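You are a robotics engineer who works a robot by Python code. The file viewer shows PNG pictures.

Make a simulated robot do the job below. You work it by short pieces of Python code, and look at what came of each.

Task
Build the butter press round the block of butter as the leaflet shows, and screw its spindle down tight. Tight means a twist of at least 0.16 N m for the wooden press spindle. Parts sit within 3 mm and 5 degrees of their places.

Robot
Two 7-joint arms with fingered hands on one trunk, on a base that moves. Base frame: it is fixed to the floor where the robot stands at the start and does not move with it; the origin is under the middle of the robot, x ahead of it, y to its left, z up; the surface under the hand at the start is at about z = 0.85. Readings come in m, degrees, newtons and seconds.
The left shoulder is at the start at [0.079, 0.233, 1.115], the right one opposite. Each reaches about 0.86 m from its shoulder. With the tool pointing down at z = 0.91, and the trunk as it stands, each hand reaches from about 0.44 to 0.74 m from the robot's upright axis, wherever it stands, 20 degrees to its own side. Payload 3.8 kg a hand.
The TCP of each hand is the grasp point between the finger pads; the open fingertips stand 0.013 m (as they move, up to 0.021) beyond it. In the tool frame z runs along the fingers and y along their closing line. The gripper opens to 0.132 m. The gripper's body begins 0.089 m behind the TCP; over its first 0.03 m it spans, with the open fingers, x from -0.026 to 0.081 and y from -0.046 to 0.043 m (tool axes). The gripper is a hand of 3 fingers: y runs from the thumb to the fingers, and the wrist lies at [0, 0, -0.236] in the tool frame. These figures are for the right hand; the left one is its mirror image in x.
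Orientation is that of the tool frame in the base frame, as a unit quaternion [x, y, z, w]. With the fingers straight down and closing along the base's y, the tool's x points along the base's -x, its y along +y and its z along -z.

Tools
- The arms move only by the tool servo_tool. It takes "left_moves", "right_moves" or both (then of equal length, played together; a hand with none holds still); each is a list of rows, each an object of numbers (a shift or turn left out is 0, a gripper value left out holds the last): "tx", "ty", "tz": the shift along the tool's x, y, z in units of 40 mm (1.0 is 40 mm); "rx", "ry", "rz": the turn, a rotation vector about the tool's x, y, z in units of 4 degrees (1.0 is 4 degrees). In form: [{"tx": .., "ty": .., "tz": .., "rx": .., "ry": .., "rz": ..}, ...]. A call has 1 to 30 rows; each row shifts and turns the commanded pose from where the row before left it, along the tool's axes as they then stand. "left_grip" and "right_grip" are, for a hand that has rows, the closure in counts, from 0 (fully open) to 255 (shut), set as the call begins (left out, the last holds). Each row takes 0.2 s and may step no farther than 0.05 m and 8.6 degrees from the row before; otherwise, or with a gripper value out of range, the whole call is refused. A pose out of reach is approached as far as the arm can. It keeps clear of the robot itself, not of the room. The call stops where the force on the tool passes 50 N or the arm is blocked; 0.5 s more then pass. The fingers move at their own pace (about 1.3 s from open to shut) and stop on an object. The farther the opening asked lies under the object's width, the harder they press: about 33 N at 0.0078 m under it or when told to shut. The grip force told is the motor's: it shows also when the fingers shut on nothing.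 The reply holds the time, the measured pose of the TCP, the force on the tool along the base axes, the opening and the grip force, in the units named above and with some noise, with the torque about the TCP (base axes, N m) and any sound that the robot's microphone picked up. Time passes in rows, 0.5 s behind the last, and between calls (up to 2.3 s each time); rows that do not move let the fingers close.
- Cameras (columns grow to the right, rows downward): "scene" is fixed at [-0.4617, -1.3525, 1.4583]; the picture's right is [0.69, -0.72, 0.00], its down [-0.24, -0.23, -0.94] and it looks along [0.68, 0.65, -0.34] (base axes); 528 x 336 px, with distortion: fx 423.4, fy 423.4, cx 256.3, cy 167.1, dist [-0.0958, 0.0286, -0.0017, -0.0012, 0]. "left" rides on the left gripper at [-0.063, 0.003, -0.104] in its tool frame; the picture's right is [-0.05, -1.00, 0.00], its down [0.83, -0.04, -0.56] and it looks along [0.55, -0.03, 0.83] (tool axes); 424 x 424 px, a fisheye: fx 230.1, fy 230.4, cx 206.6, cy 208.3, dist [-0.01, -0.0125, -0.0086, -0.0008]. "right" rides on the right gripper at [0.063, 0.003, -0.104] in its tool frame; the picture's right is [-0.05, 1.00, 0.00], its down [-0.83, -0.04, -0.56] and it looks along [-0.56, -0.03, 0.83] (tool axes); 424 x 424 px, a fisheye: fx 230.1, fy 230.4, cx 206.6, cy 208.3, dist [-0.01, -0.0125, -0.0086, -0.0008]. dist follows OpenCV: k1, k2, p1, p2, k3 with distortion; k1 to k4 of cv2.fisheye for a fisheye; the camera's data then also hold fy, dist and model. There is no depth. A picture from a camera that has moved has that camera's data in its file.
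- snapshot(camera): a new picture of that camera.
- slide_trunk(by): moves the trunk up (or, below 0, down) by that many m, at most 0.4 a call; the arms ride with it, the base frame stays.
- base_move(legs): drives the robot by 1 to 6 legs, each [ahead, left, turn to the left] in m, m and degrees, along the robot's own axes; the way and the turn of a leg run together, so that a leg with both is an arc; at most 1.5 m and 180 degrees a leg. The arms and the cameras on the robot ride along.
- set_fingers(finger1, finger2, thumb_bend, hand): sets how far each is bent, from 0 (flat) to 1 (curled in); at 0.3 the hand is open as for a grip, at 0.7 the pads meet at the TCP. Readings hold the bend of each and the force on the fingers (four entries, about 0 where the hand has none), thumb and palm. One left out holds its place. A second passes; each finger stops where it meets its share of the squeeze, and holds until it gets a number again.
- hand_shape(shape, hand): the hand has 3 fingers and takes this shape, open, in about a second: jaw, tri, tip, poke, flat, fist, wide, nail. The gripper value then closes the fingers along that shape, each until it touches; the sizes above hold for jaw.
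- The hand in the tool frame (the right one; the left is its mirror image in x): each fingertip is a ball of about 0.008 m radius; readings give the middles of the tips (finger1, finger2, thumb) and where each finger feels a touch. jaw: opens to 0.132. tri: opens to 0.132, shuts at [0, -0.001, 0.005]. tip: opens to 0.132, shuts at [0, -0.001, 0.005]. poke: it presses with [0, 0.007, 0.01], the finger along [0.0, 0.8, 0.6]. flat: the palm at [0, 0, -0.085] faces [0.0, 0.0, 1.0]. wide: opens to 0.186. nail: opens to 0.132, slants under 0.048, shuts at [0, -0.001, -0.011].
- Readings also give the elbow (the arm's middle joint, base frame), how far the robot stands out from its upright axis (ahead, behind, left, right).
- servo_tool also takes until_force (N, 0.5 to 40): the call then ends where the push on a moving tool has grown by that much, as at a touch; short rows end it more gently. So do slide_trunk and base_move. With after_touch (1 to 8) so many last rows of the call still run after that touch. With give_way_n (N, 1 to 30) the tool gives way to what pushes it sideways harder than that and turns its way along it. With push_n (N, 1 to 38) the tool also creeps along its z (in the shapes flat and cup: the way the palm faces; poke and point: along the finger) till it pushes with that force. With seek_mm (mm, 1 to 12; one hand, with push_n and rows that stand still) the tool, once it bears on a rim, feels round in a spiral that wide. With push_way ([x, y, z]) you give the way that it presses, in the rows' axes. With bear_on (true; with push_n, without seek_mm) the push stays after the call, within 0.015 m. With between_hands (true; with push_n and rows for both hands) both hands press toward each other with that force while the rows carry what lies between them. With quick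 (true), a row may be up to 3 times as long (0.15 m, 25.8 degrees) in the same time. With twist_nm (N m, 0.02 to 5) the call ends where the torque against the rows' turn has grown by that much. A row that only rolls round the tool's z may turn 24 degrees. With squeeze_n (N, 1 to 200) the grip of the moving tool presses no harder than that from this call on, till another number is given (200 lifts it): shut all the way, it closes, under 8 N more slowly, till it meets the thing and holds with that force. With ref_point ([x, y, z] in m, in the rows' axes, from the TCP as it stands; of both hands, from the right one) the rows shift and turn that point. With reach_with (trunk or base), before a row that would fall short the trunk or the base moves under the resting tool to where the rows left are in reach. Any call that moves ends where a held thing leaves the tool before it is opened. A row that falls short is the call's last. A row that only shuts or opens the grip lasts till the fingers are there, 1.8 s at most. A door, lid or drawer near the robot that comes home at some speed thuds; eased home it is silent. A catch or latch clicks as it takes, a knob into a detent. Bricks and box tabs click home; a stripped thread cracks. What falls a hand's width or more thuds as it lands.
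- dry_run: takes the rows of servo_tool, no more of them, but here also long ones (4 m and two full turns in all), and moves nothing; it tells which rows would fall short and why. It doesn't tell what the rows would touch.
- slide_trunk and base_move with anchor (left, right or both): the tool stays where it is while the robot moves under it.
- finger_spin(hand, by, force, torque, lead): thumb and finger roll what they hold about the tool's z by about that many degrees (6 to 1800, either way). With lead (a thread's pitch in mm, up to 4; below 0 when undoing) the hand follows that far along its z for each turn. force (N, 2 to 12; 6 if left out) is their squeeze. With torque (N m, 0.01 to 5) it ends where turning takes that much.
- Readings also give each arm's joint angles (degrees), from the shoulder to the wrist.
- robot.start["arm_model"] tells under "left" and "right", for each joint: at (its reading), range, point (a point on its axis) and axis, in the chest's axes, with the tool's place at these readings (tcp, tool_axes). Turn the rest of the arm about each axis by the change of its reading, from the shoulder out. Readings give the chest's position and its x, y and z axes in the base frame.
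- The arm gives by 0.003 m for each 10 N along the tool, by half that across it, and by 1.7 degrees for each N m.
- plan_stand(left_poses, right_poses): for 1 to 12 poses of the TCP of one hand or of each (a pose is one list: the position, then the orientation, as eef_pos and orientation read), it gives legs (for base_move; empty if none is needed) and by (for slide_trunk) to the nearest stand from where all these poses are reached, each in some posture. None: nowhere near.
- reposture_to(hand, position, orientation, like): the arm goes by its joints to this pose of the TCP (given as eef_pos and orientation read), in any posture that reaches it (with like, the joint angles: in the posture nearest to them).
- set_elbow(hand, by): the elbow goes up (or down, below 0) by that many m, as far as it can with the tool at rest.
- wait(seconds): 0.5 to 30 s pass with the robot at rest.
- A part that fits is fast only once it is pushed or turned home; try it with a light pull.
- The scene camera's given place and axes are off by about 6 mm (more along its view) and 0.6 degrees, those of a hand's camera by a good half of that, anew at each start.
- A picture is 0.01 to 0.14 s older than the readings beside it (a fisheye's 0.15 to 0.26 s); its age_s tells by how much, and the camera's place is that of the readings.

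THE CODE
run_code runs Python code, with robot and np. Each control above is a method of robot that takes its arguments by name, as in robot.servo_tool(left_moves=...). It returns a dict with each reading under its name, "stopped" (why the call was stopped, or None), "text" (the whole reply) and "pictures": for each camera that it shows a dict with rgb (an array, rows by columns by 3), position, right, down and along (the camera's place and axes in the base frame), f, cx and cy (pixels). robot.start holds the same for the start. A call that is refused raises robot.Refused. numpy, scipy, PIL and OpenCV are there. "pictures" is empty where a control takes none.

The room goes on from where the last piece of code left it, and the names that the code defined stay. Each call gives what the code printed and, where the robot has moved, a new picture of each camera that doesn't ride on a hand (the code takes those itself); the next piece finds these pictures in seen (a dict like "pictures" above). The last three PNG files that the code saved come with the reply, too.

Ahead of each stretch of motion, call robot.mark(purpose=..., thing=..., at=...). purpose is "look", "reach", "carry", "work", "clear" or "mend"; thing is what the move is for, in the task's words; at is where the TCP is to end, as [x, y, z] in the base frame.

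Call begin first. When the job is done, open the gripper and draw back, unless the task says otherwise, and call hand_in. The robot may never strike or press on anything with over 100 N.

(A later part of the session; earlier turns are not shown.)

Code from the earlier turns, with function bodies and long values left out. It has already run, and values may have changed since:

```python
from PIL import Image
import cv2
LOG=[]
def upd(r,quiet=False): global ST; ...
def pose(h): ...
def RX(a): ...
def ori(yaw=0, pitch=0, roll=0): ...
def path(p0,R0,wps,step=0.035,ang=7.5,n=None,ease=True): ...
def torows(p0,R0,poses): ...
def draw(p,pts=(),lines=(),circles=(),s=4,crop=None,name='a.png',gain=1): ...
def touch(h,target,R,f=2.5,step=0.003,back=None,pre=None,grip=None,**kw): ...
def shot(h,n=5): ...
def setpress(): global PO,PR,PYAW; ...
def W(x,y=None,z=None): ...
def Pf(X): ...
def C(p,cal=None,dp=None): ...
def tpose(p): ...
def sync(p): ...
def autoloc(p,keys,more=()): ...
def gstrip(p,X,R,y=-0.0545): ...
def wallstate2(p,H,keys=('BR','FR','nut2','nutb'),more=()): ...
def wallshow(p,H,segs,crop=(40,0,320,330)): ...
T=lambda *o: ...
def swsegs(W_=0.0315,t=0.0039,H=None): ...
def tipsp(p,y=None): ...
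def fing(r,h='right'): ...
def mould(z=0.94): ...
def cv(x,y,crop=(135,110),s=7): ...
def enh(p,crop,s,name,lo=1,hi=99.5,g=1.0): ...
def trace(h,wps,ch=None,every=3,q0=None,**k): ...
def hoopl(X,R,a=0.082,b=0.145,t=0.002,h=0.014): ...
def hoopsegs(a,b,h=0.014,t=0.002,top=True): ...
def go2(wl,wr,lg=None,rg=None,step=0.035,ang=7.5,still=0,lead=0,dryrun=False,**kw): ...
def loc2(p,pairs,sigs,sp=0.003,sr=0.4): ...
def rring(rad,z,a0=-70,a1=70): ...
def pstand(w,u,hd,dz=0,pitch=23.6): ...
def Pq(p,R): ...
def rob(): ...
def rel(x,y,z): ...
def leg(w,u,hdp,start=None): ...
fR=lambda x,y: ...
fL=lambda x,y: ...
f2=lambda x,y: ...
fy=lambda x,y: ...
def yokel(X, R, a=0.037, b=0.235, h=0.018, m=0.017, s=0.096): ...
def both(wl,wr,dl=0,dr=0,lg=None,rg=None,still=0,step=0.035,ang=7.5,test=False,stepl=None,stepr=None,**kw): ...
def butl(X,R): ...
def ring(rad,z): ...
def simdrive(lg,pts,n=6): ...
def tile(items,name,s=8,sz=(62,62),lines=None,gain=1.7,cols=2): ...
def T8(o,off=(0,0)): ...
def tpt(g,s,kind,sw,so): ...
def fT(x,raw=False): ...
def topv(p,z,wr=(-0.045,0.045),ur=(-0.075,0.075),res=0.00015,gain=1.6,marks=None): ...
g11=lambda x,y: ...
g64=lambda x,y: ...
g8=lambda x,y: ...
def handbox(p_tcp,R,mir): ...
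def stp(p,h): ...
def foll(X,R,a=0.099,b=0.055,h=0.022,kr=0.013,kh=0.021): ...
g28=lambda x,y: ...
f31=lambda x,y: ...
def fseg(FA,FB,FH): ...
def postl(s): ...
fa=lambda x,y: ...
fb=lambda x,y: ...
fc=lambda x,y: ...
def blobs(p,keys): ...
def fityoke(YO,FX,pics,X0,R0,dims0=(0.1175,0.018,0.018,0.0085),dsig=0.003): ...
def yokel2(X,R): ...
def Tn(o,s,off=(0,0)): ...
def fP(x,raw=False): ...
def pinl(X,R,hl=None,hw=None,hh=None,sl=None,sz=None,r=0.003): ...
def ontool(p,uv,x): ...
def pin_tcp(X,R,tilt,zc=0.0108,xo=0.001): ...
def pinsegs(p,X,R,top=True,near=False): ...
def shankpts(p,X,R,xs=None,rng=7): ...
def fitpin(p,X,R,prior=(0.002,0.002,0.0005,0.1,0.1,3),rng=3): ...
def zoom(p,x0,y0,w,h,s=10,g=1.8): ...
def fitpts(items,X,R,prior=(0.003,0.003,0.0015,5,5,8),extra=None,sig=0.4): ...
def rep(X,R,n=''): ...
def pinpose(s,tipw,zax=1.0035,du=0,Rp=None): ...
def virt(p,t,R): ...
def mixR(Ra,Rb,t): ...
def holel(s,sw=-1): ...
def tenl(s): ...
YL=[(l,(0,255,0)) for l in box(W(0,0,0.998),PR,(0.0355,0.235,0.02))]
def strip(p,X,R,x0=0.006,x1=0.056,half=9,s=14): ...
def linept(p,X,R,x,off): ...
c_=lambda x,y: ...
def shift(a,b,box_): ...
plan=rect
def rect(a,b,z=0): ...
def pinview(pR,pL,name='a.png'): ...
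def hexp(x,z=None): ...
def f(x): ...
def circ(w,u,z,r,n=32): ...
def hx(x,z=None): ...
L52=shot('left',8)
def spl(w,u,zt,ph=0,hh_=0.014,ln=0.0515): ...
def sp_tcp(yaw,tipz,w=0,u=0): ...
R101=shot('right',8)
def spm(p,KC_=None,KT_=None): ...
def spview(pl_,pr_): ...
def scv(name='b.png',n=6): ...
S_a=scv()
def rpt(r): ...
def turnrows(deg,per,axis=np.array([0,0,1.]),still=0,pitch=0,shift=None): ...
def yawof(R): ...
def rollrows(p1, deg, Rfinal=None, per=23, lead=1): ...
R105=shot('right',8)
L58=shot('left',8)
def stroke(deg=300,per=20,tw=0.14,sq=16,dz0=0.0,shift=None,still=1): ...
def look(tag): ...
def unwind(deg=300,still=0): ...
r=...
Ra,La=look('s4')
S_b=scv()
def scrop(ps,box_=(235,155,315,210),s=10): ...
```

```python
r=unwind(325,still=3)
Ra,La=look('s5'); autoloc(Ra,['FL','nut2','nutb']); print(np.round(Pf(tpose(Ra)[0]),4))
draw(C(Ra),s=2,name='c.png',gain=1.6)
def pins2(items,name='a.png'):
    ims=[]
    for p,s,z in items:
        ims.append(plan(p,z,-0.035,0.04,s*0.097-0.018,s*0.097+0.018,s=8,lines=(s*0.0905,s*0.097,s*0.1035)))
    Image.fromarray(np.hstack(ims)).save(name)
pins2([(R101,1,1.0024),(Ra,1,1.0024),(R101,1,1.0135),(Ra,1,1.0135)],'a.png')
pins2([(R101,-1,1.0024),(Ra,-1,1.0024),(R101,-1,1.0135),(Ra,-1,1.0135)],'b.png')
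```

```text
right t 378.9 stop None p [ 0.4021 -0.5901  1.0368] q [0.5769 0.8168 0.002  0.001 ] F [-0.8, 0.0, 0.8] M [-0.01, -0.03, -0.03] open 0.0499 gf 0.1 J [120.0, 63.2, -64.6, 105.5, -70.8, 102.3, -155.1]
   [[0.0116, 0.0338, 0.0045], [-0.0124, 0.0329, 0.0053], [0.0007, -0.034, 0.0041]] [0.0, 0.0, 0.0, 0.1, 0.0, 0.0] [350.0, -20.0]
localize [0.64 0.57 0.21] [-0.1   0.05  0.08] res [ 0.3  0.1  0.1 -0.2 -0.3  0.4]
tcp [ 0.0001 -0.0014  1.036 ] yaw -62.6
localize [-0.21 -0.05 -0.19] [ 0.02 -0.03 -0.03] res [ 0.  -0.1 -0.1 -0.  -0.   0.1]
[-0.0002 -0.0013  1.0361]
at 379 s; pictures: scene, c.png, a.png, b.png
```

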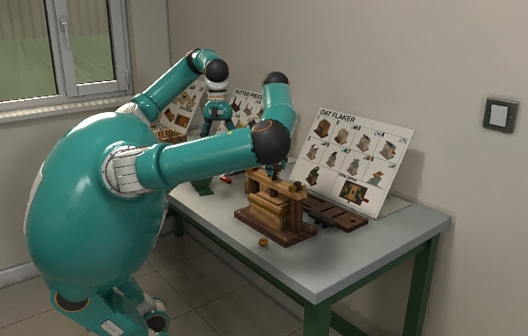

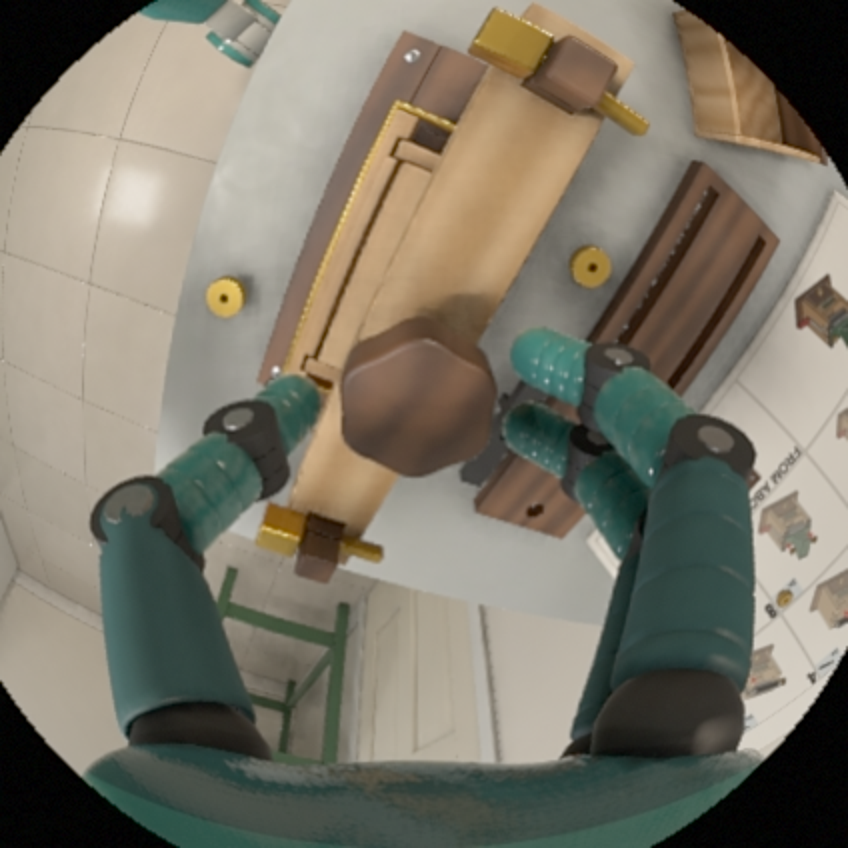

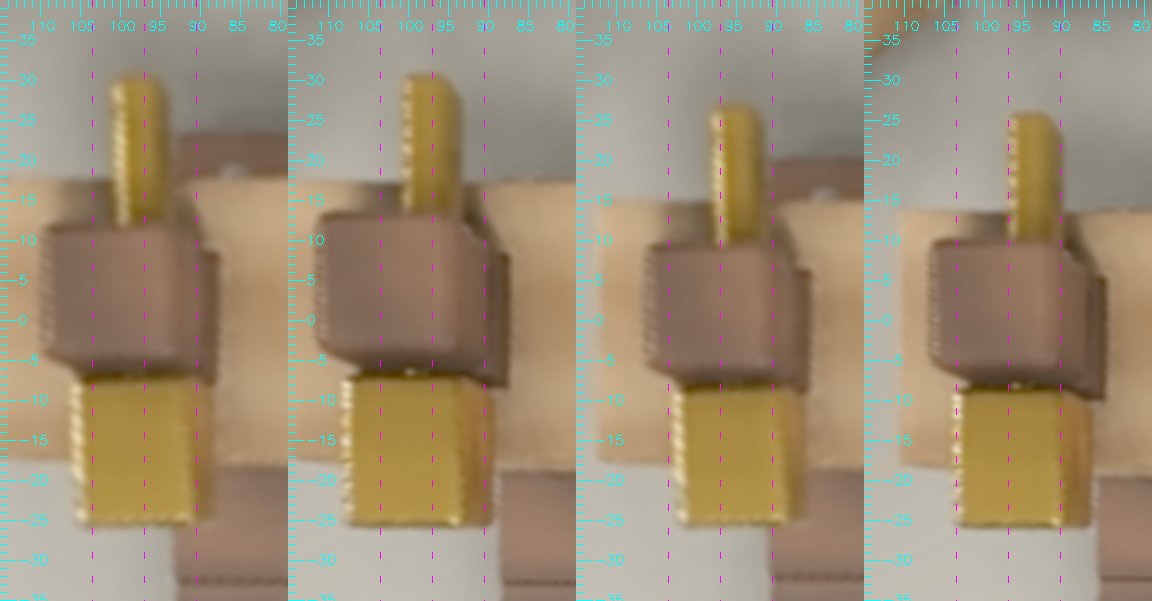

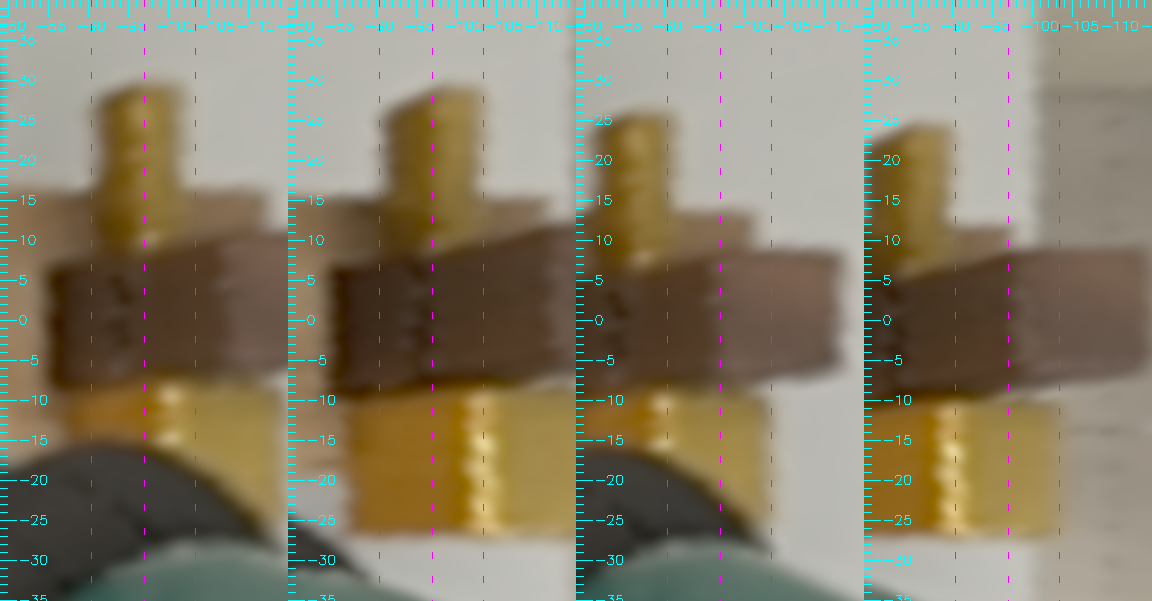

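```python
def knobfit(p,z0):
    # fit a six-lobed outline to the far half of the knob's top face and its side silhouettes
    tp,tR=tpose(p); c=C(p); out=[]
    im=plan(p,z0,-0.03,0.03,-0.03,0.03,s=12,lines=(0,))
    cv2.line(im,(0,360),(720,360),(255,0,255),1); cv2.circle(im,(360,360),int(21*12),(0,255,255),1,cv2.LINE_AA); cv2.circle(im,(360,360),int(18.8*12),(0,255,0),1,cv2.LINE_AA)
    q=Pf(tp); x,y=int(360-q[1]*12000),int(360-q[0]*12000); cv2.circle(im,(x,y),4,(255,0,0),-1)
    yy=(PR.inv()*tR).apply([0,1,0]); cv2.line(im,(int(x+yy[1]*300),int(y+yy[0]*300)),(int(x-yy[1]*300),int(y-yy[0]*300)),(255,0,0),1,cv2.LINE_AA)
    return im
Image.fromarray(np.hstack([knobfit(Ra,1.0395),knobfit(R105,1.0537)])).save('a.png')
L=[hx([0,0,1.0395,0.021,0]),circ(0,0,1.0395,0.021),circ(0,0,1.0255,0.021),circ(0,0,0.998,0.0078)]
tile([(La,W(0,0,1.02))],'b.png',s=10,sz=(70,70),cols=1,lines=L[1:],gain=1.9)
```

```text
Ls5 (336, 215)
at 379 s; pictures: a.png, b.png
```

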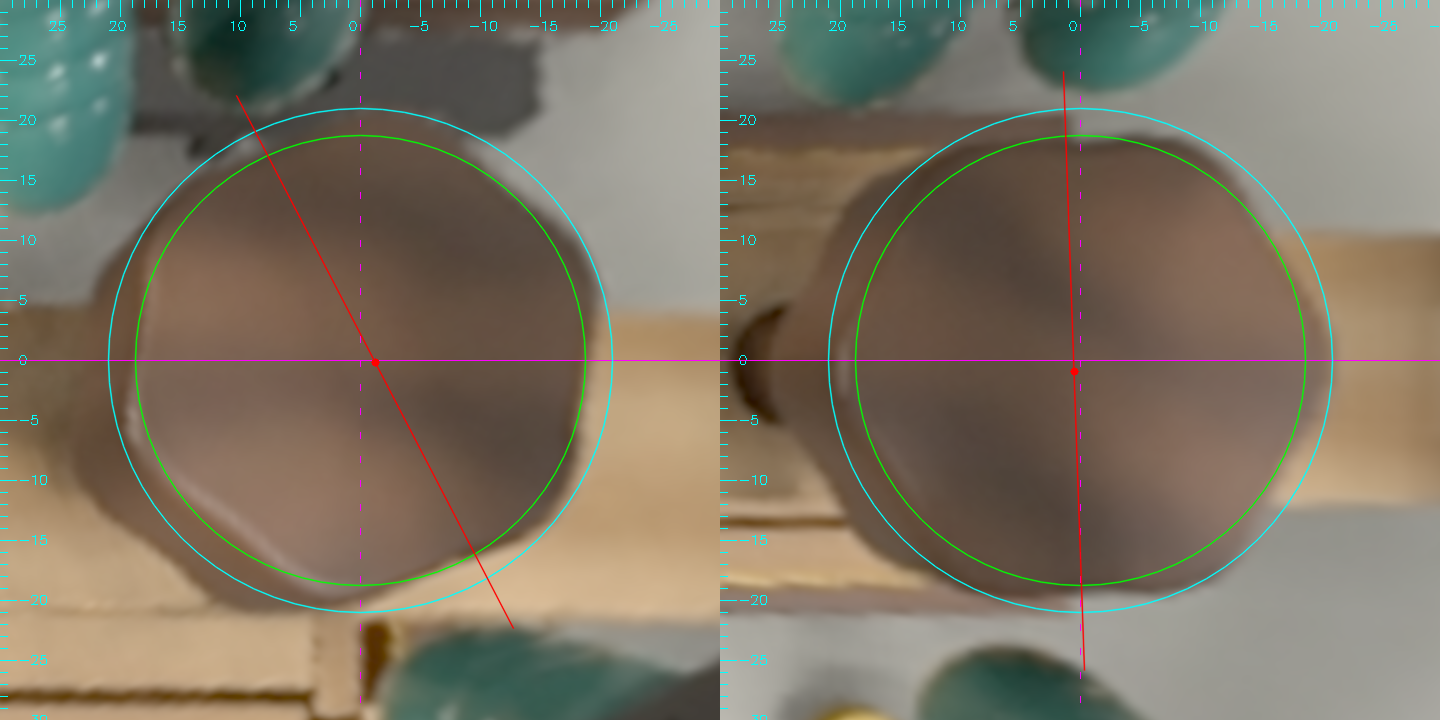

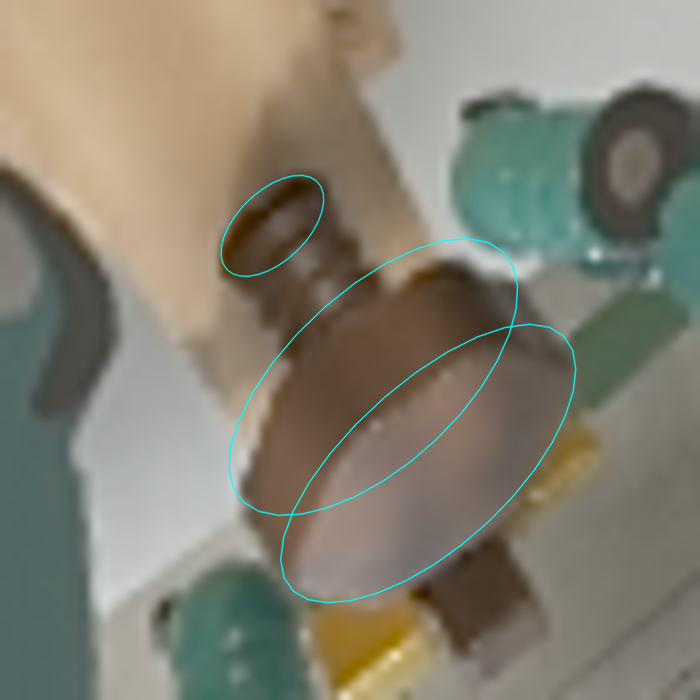

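```python
def stroke(deg=300,per=15,tw=0.14,sq=20,dz0=0.0,shift=None,still=1,rz0=0,pitch=0.006,wait=3):
    pre=[{'tz':dz0/0.04,'rz':rz0/4}]+[{'tx':0.0}]*wait
    if shift is not None:
        s=pose('right')[1].inv().apply(shift)/0.04; pre[0].update(tx=float(s[0]),ty=float(s[1]))
    r=upd(robot.servo_tool(right_moves=pre+turnrows(deg,per,pitch=pitch,still=still),right_grip=255,squeeze_n=sq,twist_nm=tw)); rpt(r); return r
r=stroke(315,15,shift=PR.apply([0,0.0006,0]),rz0=6)
Rb,Lb=look('s5b'); spview(Lb,Rb); S_c=scv()
```

```text
right t 383.6 stop stopped in row 22 (right hand): the torque grew by the amount asked; the commanded pose is now the measured one p [ 0.4031 -0.5908  1.0338] q [-0.41    0.9121  0.      0.002 ] F [1.4, 0.9, 0.3] M [0.0, -0.03, -0.3] open 0.0314 gf 19.9 J [139.6, 66.2, -91.9, 106.0, -61.9, 87.4, 80.0]
  !! ['stopped in row 22 (right hand): the torque grew by the amount asked; the commanded pose is now the measured one']
   [[0.0117, 0.0248, 0.0049], [-0.0116, 0.0222, 0.0053], [-0.0003, -0.0248, 0.0044]] [10.0, 10.9, 0.0, 0.0, 18.9, 0.0] [110.0, -260.0]
localize [ 0.81  0.64 -0.03] [-0.1   0.11  0.09] res [ 0.2  0.1  0.  -0.2 -0.   0.3]
tcp [-0.0004 -0.0008  1.0328] yaw 56.1
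Ls5b (334, 214)
Rs5b (136, 116)
Ls5b (334, 214)
Rs5b (136, 116)
at 384 s; pictures: scene, a.png, b.png
```

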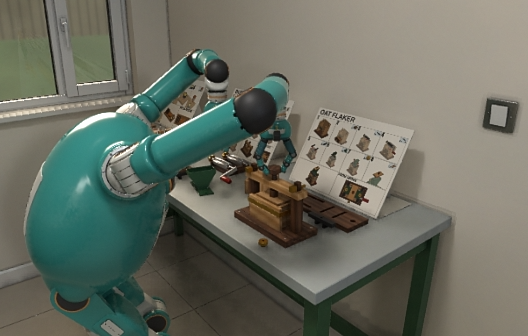

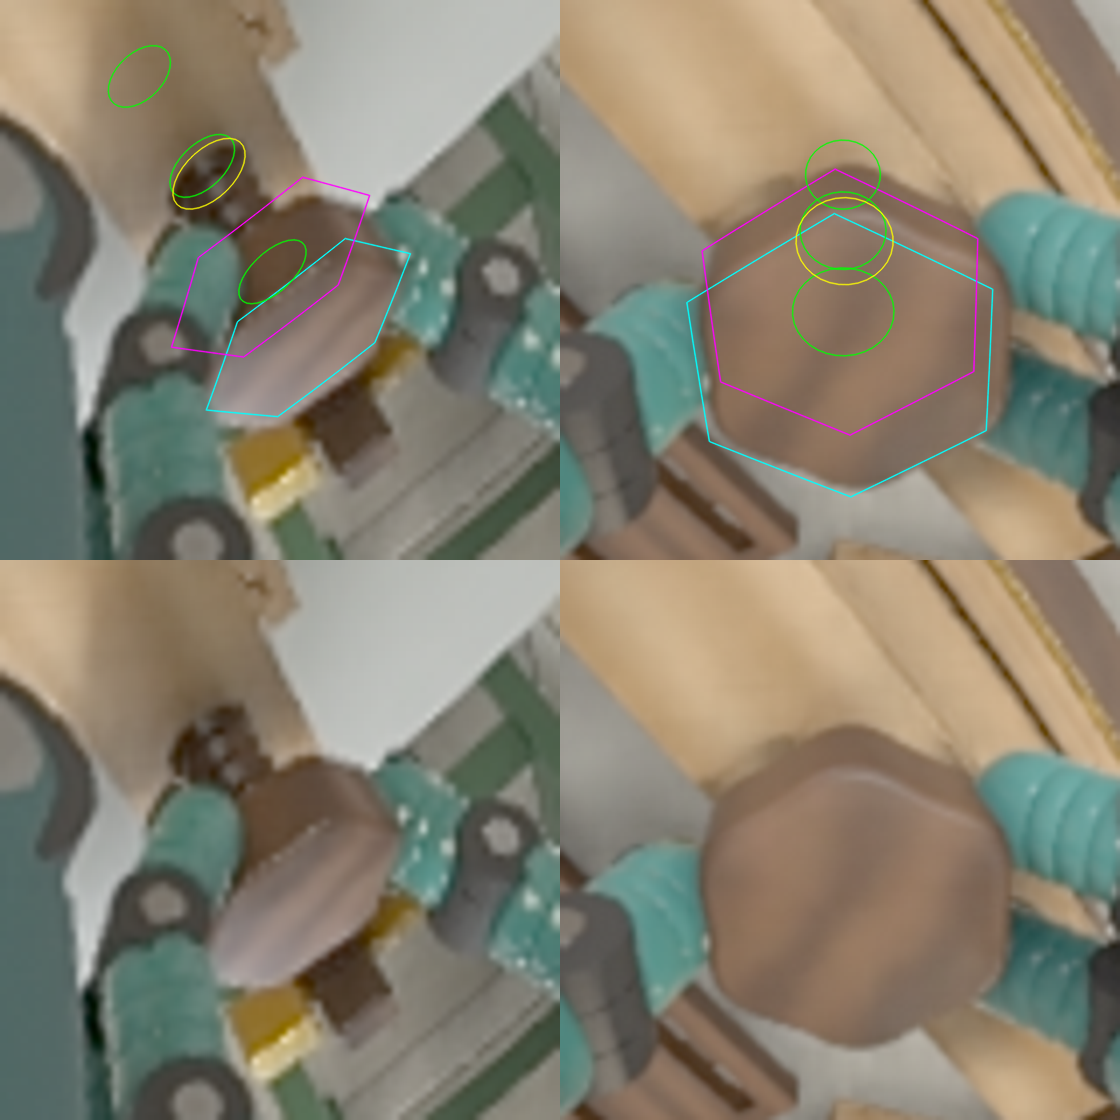

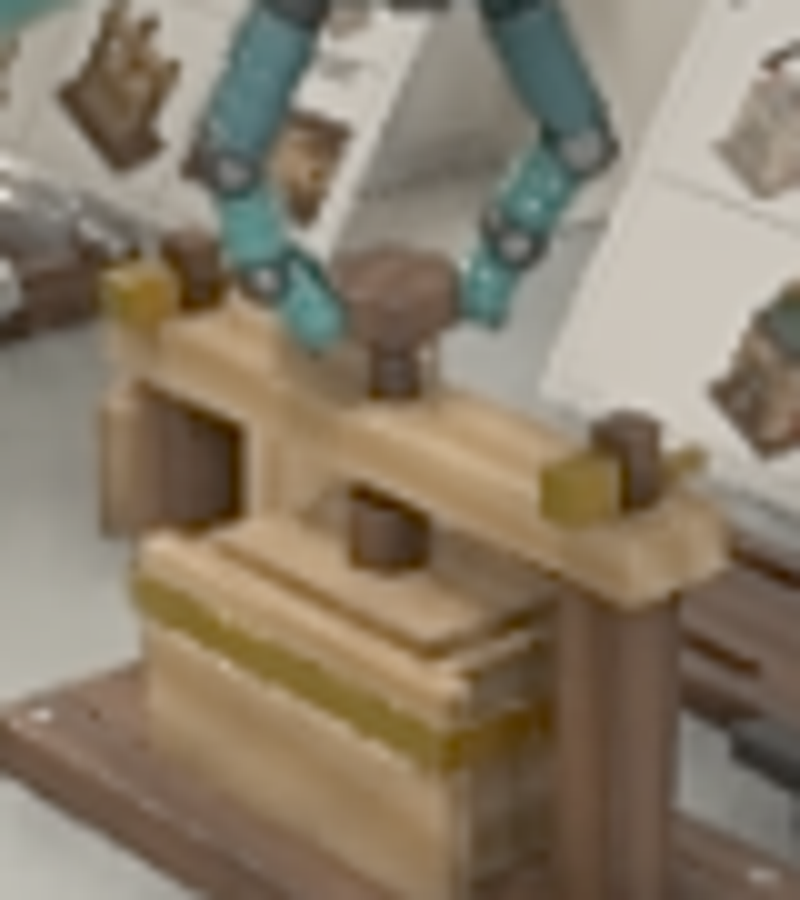

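```python
print(r['text'][-1800:]); print([k for k in r if 'sound' in k])
print([ (l.get('time_s'),[x for x in l['text'].split('\n') if 'sound' in x.lower()]) for l in LOG if 'sound' in l.get('text','').lower()][-8:])
```

```text
time_s: 383.6
left_eef_pos: [0.3727, -0.3859, 1.0594]
left_orientation: [-0.268, 0.963, 0.0, 0.0]
left_ft_force: [-0.8, 0.9, 0.4]
left_moment: [-0.04, -0.03, 0.01]
left_opening: 0.0255
left_grasp_force: 0.0
left_shape: jaw
left_bend: [0.62, 0.62, 0.62]
left_finger forces: [0.0, 0.0, 0.1, 0.0, 0.0, 0.1]
left_fingertips: [[-0.0116, 0.0216, 0.0049], [0.0111, 0.0209, 0.0044], [0.0003, -0.0211, 0.0041]]
left_joint angles: [143.5, 55.4, -78.8, 118.6, -55.2, 87.3, 63.4]
left_elbow: [0.5099, -0.1178, 1.2902]
right_eef_pos: [0.4031, -0.5908, 1.0338]
right_orientation: [-0.41, 0.912, 0.0, 0.002]
right_ft_force: [1.4, 0.9, 0.3]
right_moment: [0.0, -0.03, -0.3]
right_opening: 0.0314
right_grasp_force: 19.9
right_shape: tip
right_bend: [0.6, 0.61, 0.61]
right_finger forces: [10.0, 10.9, 0.0, 0.0, 18.9, 0.0]
right_fingertips: [[0.0117, 0.0248, 0.0049], [-0.0116, 0.0222, 0.0053], [-0.0003, -0.0248, 0.0044]]
right_touch: [[0.0103, 0.02, 0.0051], [-0.0088, 0.0184, 0.0049], [0.0003, -0.0178, 0.0036]]
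right_joint angles: [139.6, 66.2, -91.9, 106.0, -61.9, 87.4, 80.0]
right_elbow: [0.1519, -0.7557, 1.2663]
right joints allow a turn about the tool's z of: [110.0, -260.0]
trunk travel left (down, up): [-0.397, 0.085]
robot x, y, heading: [0.0619, -0.2602, -28.0]
stands out: [0.524, 0.28, 0.391, 0.463]
chest position: [0.0916, -0.2753, 1.0977]
chest axes: [[0.8026, -0.4325, -0.4109], [0.4743, 0.8804, -0.0002], [0.3619, -0.1947, 0.9117]]
stopped in row 22 (right hand): the torque grew by the amount asked; the commanded pose is now the measured one
[]
[]
at 384 s; pictures: none, as the robot has not moved
```

```python
def nudge(deg,per=2,still=3):
    r=upd(robot.servo_tool(right_moves=turnrows(deg,per,still=still)))
    print('t',r['time_s'],'M',r['right_moment'],'F',r['right_ft_force'],'yaw %.1f'%yawof(pose('right')[1]),'j7',r['right_joint angles'][6],'gf',r['right_grasp_force'],r['stopped'],[x for x in r['text'].split('\n') if 'sound' in x.lower()])
    return r
r=nudge(4)
```

```text
t 385.0 M [-0.05, -0.01, 0.12] F [0.4, 0.1, -0.2] yaw 53.1 j7 83.2 gf 19.9 None []
at 385 s; pictures: scene
```

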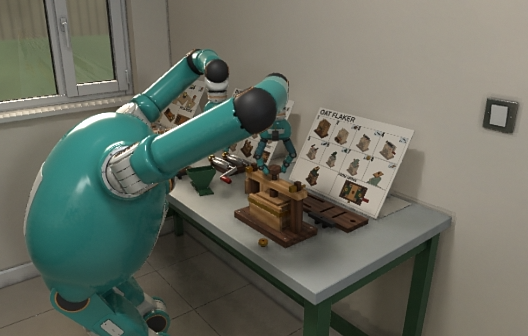

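```python
Lc0=shot('left',6); Lc0['name']='c0'
r=nudge(1.3,still=4)
Lc1=shot('left',6); Lc1['name']='c1'
for p in(Lc0,Lc1): p['dp']=Lb['dp']
tile([(p,W(0,0,1.02)) for p in(Lb,Lc0,Lc1)],'a.png',s=7,sz=(70,70),cols=3,gain=1.9)
```

```text
t 386.1 M [-0.06, -0.05, 0.26] F [2.9, -0.6, 1.2] yaw 52.0 j7 84.4 gf 19.8 None []
Ls5b (337, 216)
c0 (337, 216)
c1 (337, 216)
at 386 s; pictures: scene, a.png
```

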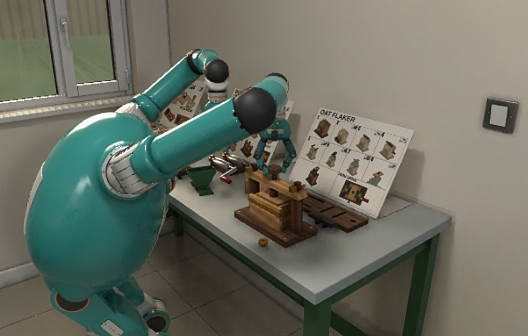

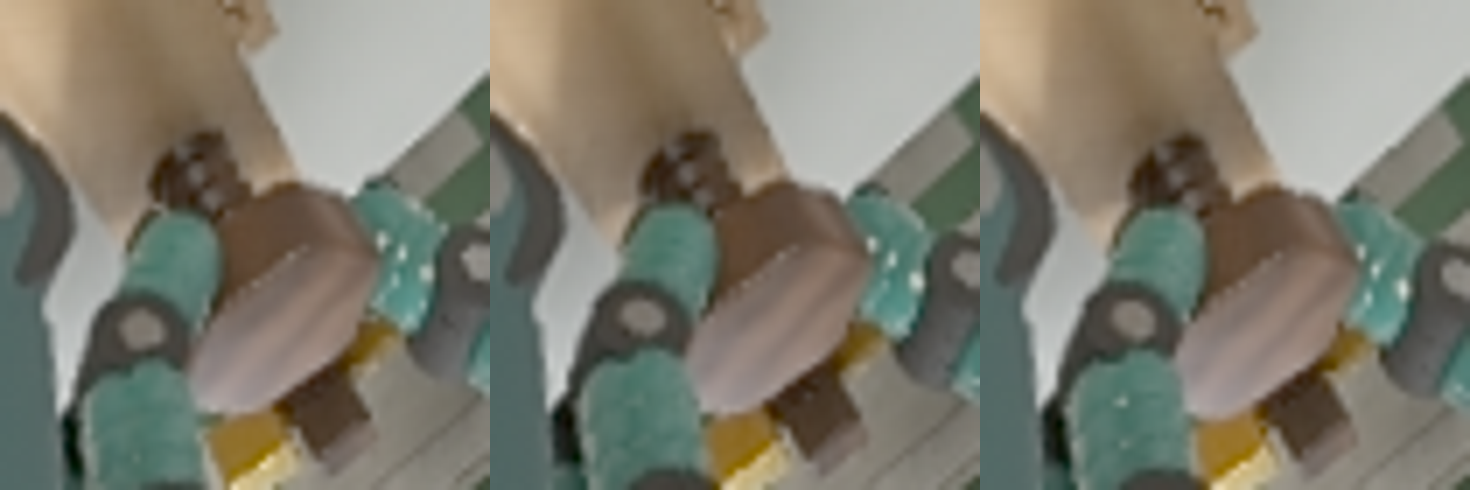

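```python
p0,R0=pose('right')
robot.mark(purpose='clear',thing='spindle',at=[float(v) for v in p0+[0,0,0.05]])
rows=[{'tx':0.0}]*2+torows(p0,R0,path(p0,R0,[(p0+[0,0,0.05],R0)],step=0.015))+[{'tx':0.0}]*2
r=upd(robot.servo_tool(right_moves=rows,right_grip=140)); rpt(r)
Rf,Lf=look('f')
draw(C(Lf),s=2,name='a.png',gain=1.5); draw(C(Rf),s=2,name='b.png',gain=1.6)
Image.fromarray(np.hstack([np.array(Image.open(n)) for n in('a.png','b.png')])).save('a.png'); S_d=scv()
```

```text
right t 389.3 stop None p [ 0.4027 -0.5902  1.0836] q [-0.3712  0.9285 -0.002   0.004 ] F [0.4, -0.9, -0.3] M [-0.03, 0.01, -0.01] open 0.0594 gf 0.1 J [144.4, 65.5, -91.1, 100.8, -57.9, 93.0, 82.5]
   [[0.0118, 0.0376, 0.0057], [-0.0122, 0.0368, 0.0049], [0.0005, -0.0391, 0.004]] [0.0, 0.0, 0.0, 0.1, 0.0, 0.0] [100.0, -260.0]
localize [ 0.86  0.5  -0.08] [-0.08  0.12  0.06] res [ 0.3  0.2  0.1 -0.3 -0.1  0.3]
tcp [ 0.0009 -0.0005  1.0836] yaw 51.5
at 389 s; pictures: scene, a.png, b.png
```

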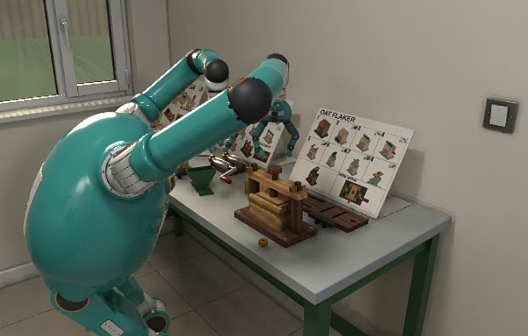

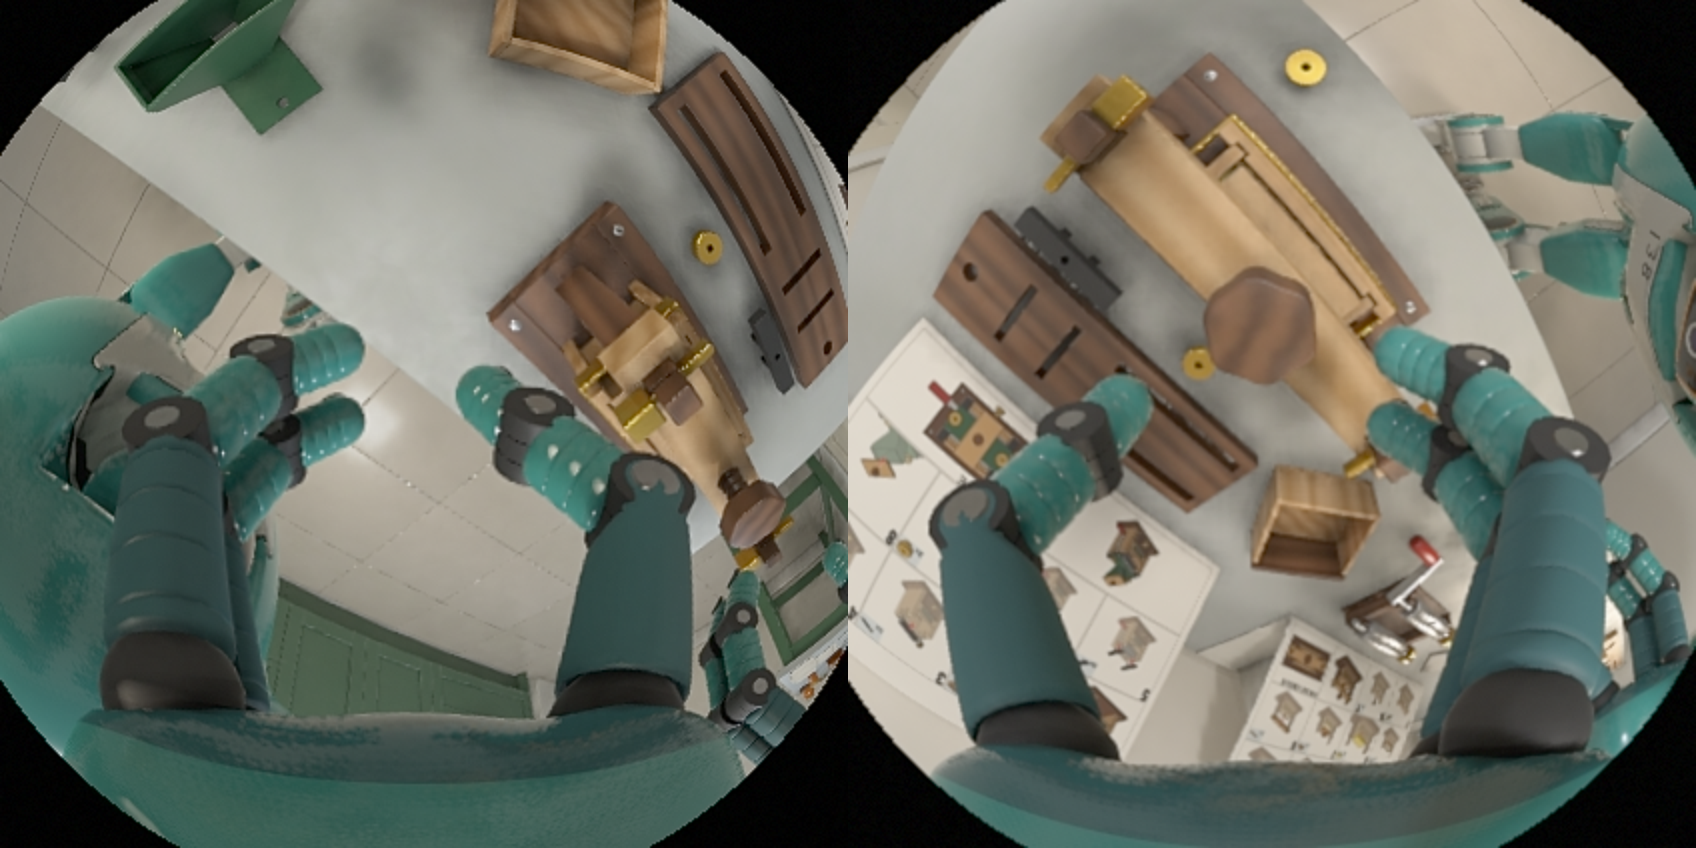

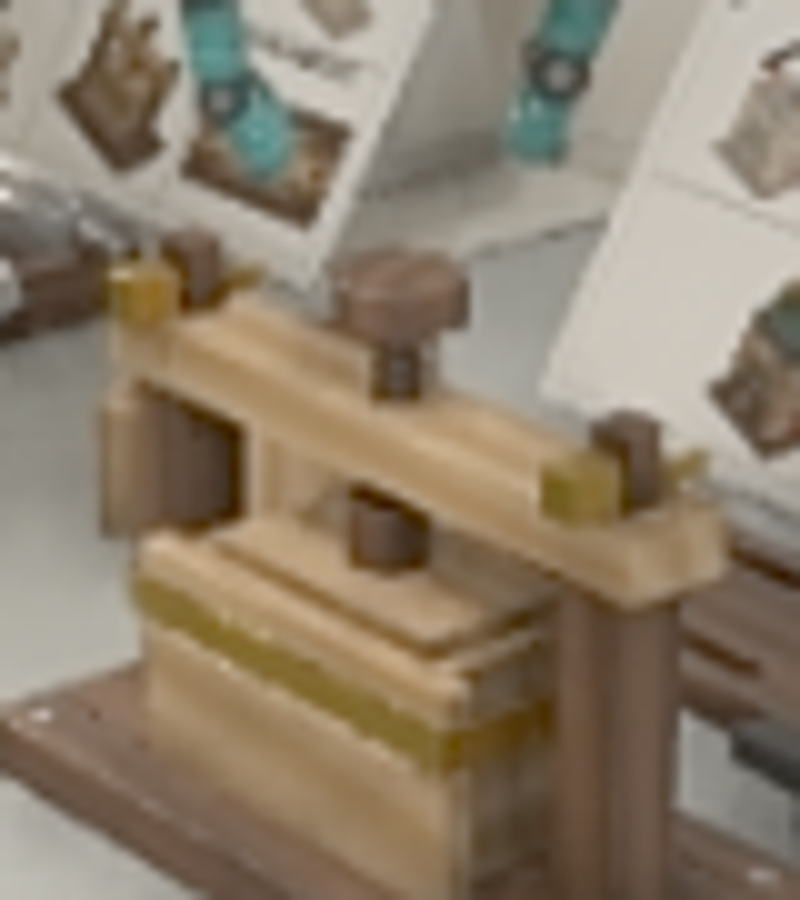

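```python
autoloc(Rf,['FL','FR','nutb'])
pins2([(Rf,-1,1.0024),(Rf,-1,1.0135),(Rf,-1,1.020),(Rf,-1,0.998)],'a.png')
pins2([(L52,1,1.0024),(Lf,1,1.0024),(L52,1,1.0135),(Lf,1,1.0135)],'b.png')
L=YL+[circ(0,0,1.036,0.021),circ(0,0,1.022,0.021)]+pinl(W(-0.0165,0.097,0.999),PR)+pinl(W(-0.0165,-0.097,0.999),PR)
draw(C(Rf),lines=L,s=4,crop=(80,10,310,260),name='c.png',gain=1.6)
```

```text
localize [ 0.34 -0.01  0.05] [0.01 0.03 0.05] res [-0.1 -0.1 -0.1  0.1  0.3 -0. ]
at 389 s; pictures: a.png, b.png, c.png
```

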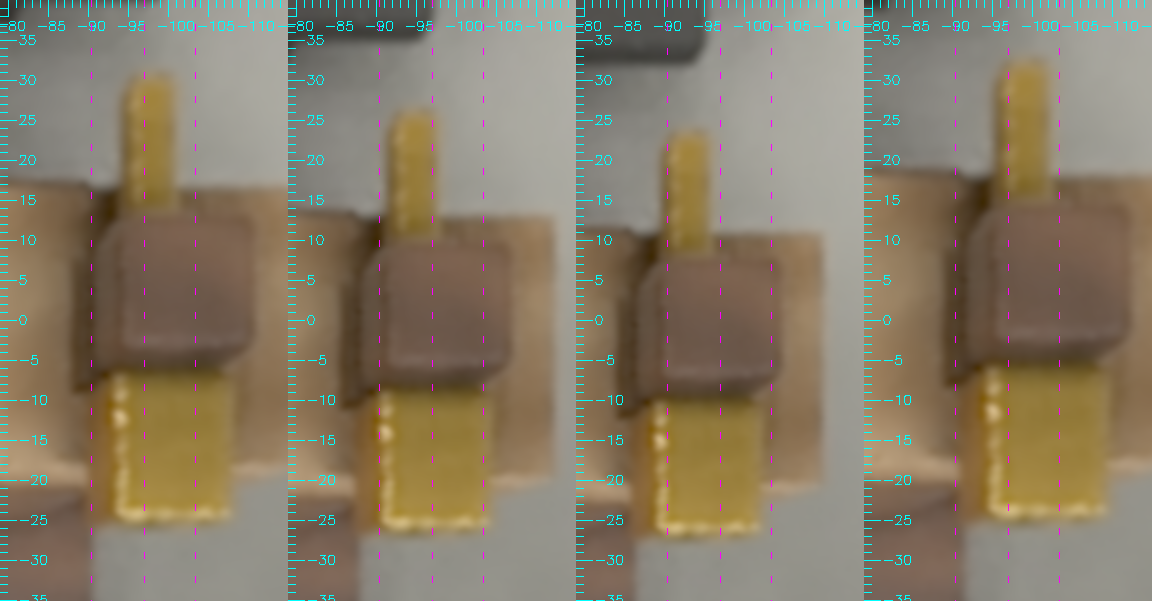

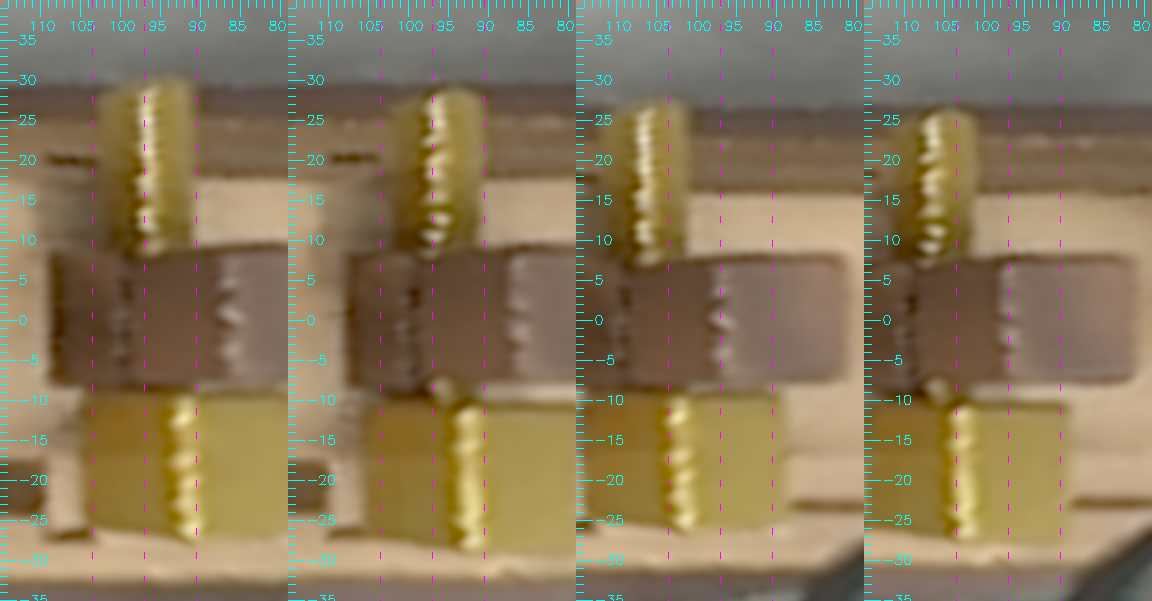

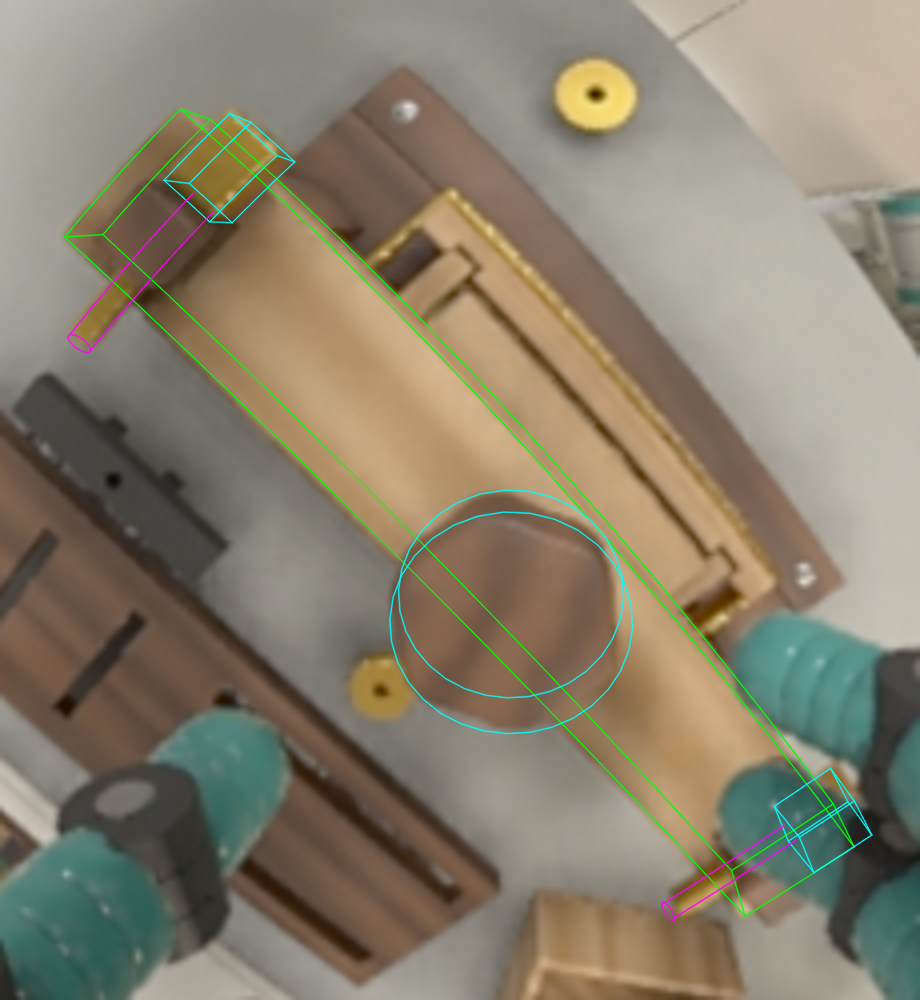

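```python
sync(Rf); sync(Lf); pr,Rr=pose('right'); pl,Rl=pose('left')
Rl2=PR*RX(-3)*ori(34); f1=np.array([-0.0116,0.0213,0.0049])
tl=W(-0.0395,0.0968,1.0085)-Rl2.apply(f1)
print('thumb',np.round(Pf(tl+Rl2.apply([0,-0.0215,0.004])),4),'back finger',np.round(Pf(tl+Rl2.apply([0.0111,0.021,0.0044])),4))
wl=[(tl+PR.apply([-0.016,0.045,0.04]),mixR(Rl,Rl2,0.5)),(tl+PR.apply([-0.008,0.003,0.018]),Rl2),(tl,Rl2)]
Rend=(W(-0.07,-0.20,1.11),Rr)
wr=[(W(-0.02,-0.07,1.105),Rr),Rend]
robot.mark(purpose='reach',thing='pin',at=[float(v) for v in tl])
r=both(wl,wr,dl=2,stepl=0.015,stepr=0.03,still=3)
Lg=shot('left',8); Lg['name']='Lg'; autoloc(Lg,['BL','nut2','bar'])
print(np.round(Pf(tipsp(Lg))*1e3,1).tolist())
Image.fromarray(np.hstack([plan(Lg,z,-0.055,0.04,0.075,0.125,s=9,lines=(0.0905,0.097,0.1035)) for z in(1.0024,1.0135,1.020)])).save('a.png')
draw(C(Lg),s=2,name='b.png',gain=1.5)
```

```text
thumb [-0.0252  0.0549  1.0116] back finger [-0.0582  0.0839  1.0097]
left t 392.8 stop None p [ 0.3756 -0.5129  1.0142] q [-0.226   0.9738 -0.023  -0.01  ] F [0.2, -0.5, -0.4] M [-0.02, -0.01, 0.01] open 0.0255 gf 0.0 J [138.9, 36.2, -82.6, 97.9, -64.2, 82.8, 54.7]
right t 392.8 stop None p [ 0.3055 -0.7789  1.1098] q [-0.3712  0.9285 -0.002   0.004 ] F [0.4, 0.7, 0.6] M [-0.01, 0.04, -0.01] open 0.0594 gf 0.0 J [142.2, 90.6, -91.0, 96.1, -64.4, 106.2, 55.3]
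localize [ 0.23 -0.12  0.49] [-0.01 -0.01 -0.02] res [ 0.1 -0.  -0.   0.4 -0.1 -0.3]
[[-39.1, 96.9, 1009.0], [-57.5, 83.6, 1010.2], [-25.0, 54.9, 1011.9]]
at 393 s; pictures: scene, a.png, b.png
```

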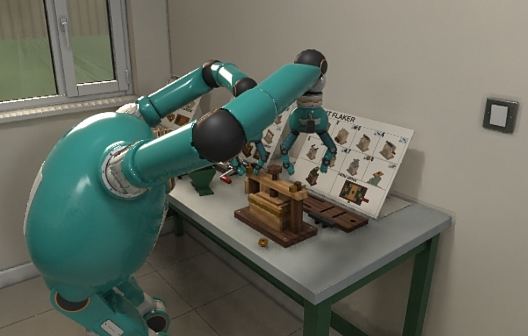

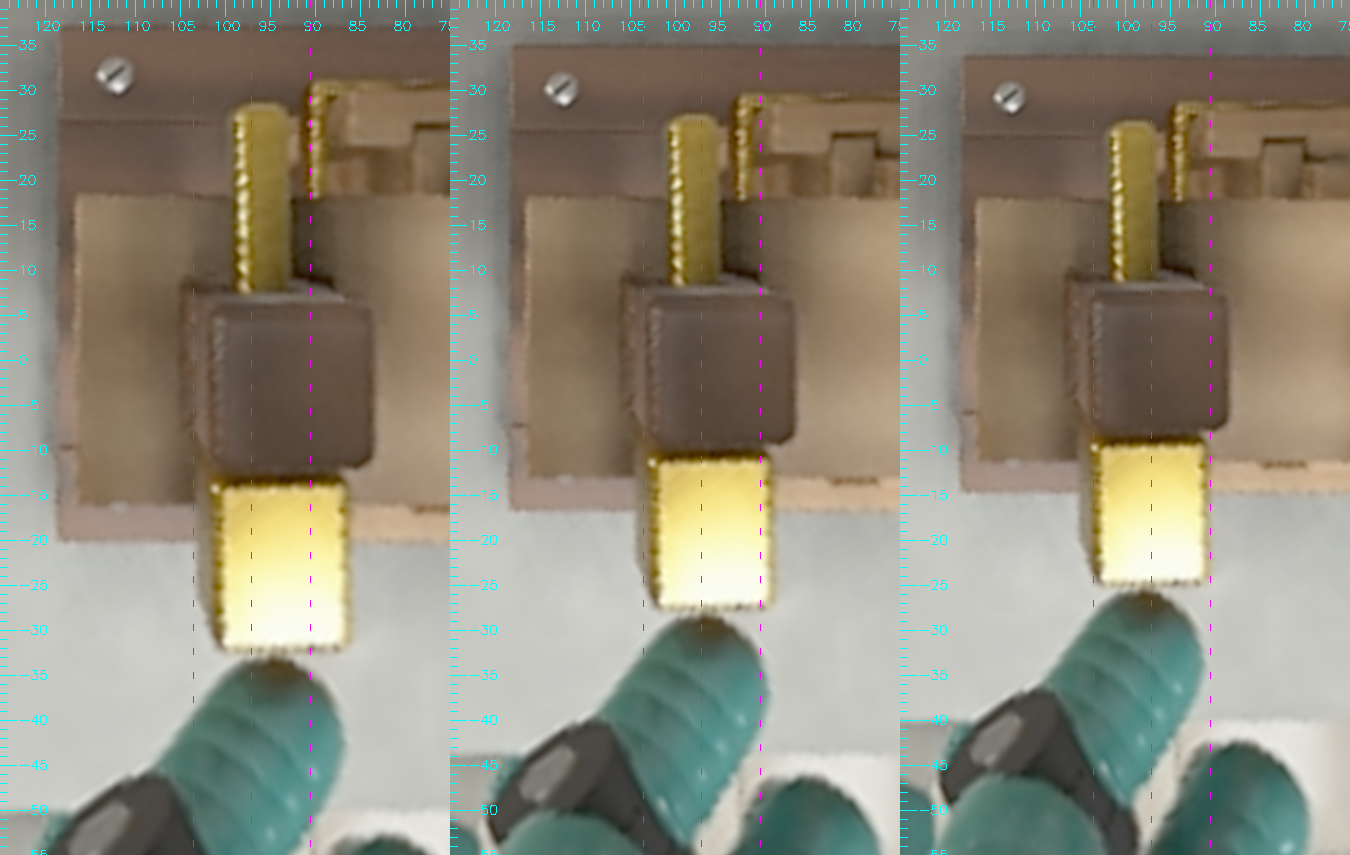

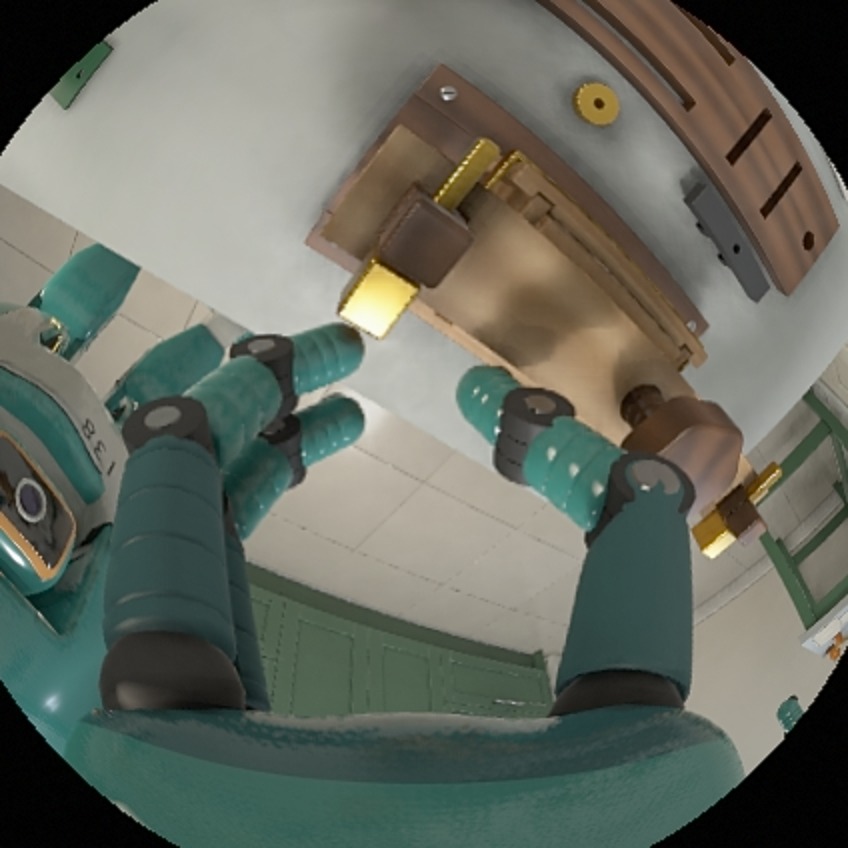

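```python
sync(Lg); p0,R0=pose('left')
tg=p0+PR.apply([0.010,0,0])
robot.mark(purpose='work',thing='pin',at=[float(v) for v in p0+PR.apply([0.006,0,0])])
r=touch('left',tg,R0,f=3.0,step=0.0012,back=PR.apply([-0.005,0,0]))
print(r['left_finger forces'])
Lh_=shot('left',8); Lh_['name']='Lh'; autoloc(Lh_,['BL','nut2','bar'])
print(np.round(Pf(tipsp(Lh_))*1e3,1).tolist())
Image.fromarray(np.hstack([plan(Lh_,z,-0.055,0.04,0.075,0.125,s=9,lines=(0.0905,0.097,0.1035)) for z in(1.0024,1.0135,1.020)])).save('a.png')
pins2([(L52,-1,1.0024),(Lh_,-1,1.0024),(Lf,-1,1.0135),(Lh_,-1,1.0135)],'b.png')
```

```text
left t 395.2 stop None p [ 0.3816 -0.5132  1.0144] q [-0.226   0.9738 -0.023  -0.01  ] F [-0.5, -0.1, 0.0] M [-0.02, -0.04, 0.0] open 0.0251 gf 0.0 J [138.5, 36.3, -82.7, 97.4, -64.4, 83.0, 54.0]
[0.0, 0.0, 0.0, 0.1, 0.0, 0.0]
localize [ 0.43 -0.98 -0.29] [ 0.12  0.03 -0.01] res [ 0.2 -0.3 -0.   0.2 -0.1 -0.2]
[[-32.3, 95.6, 1007.7], [-52.1, 83.9, 1009.1], [-19.6, 55.3, 1010.7]]
at 395 s; pictures: scene, a.png, b.png
```

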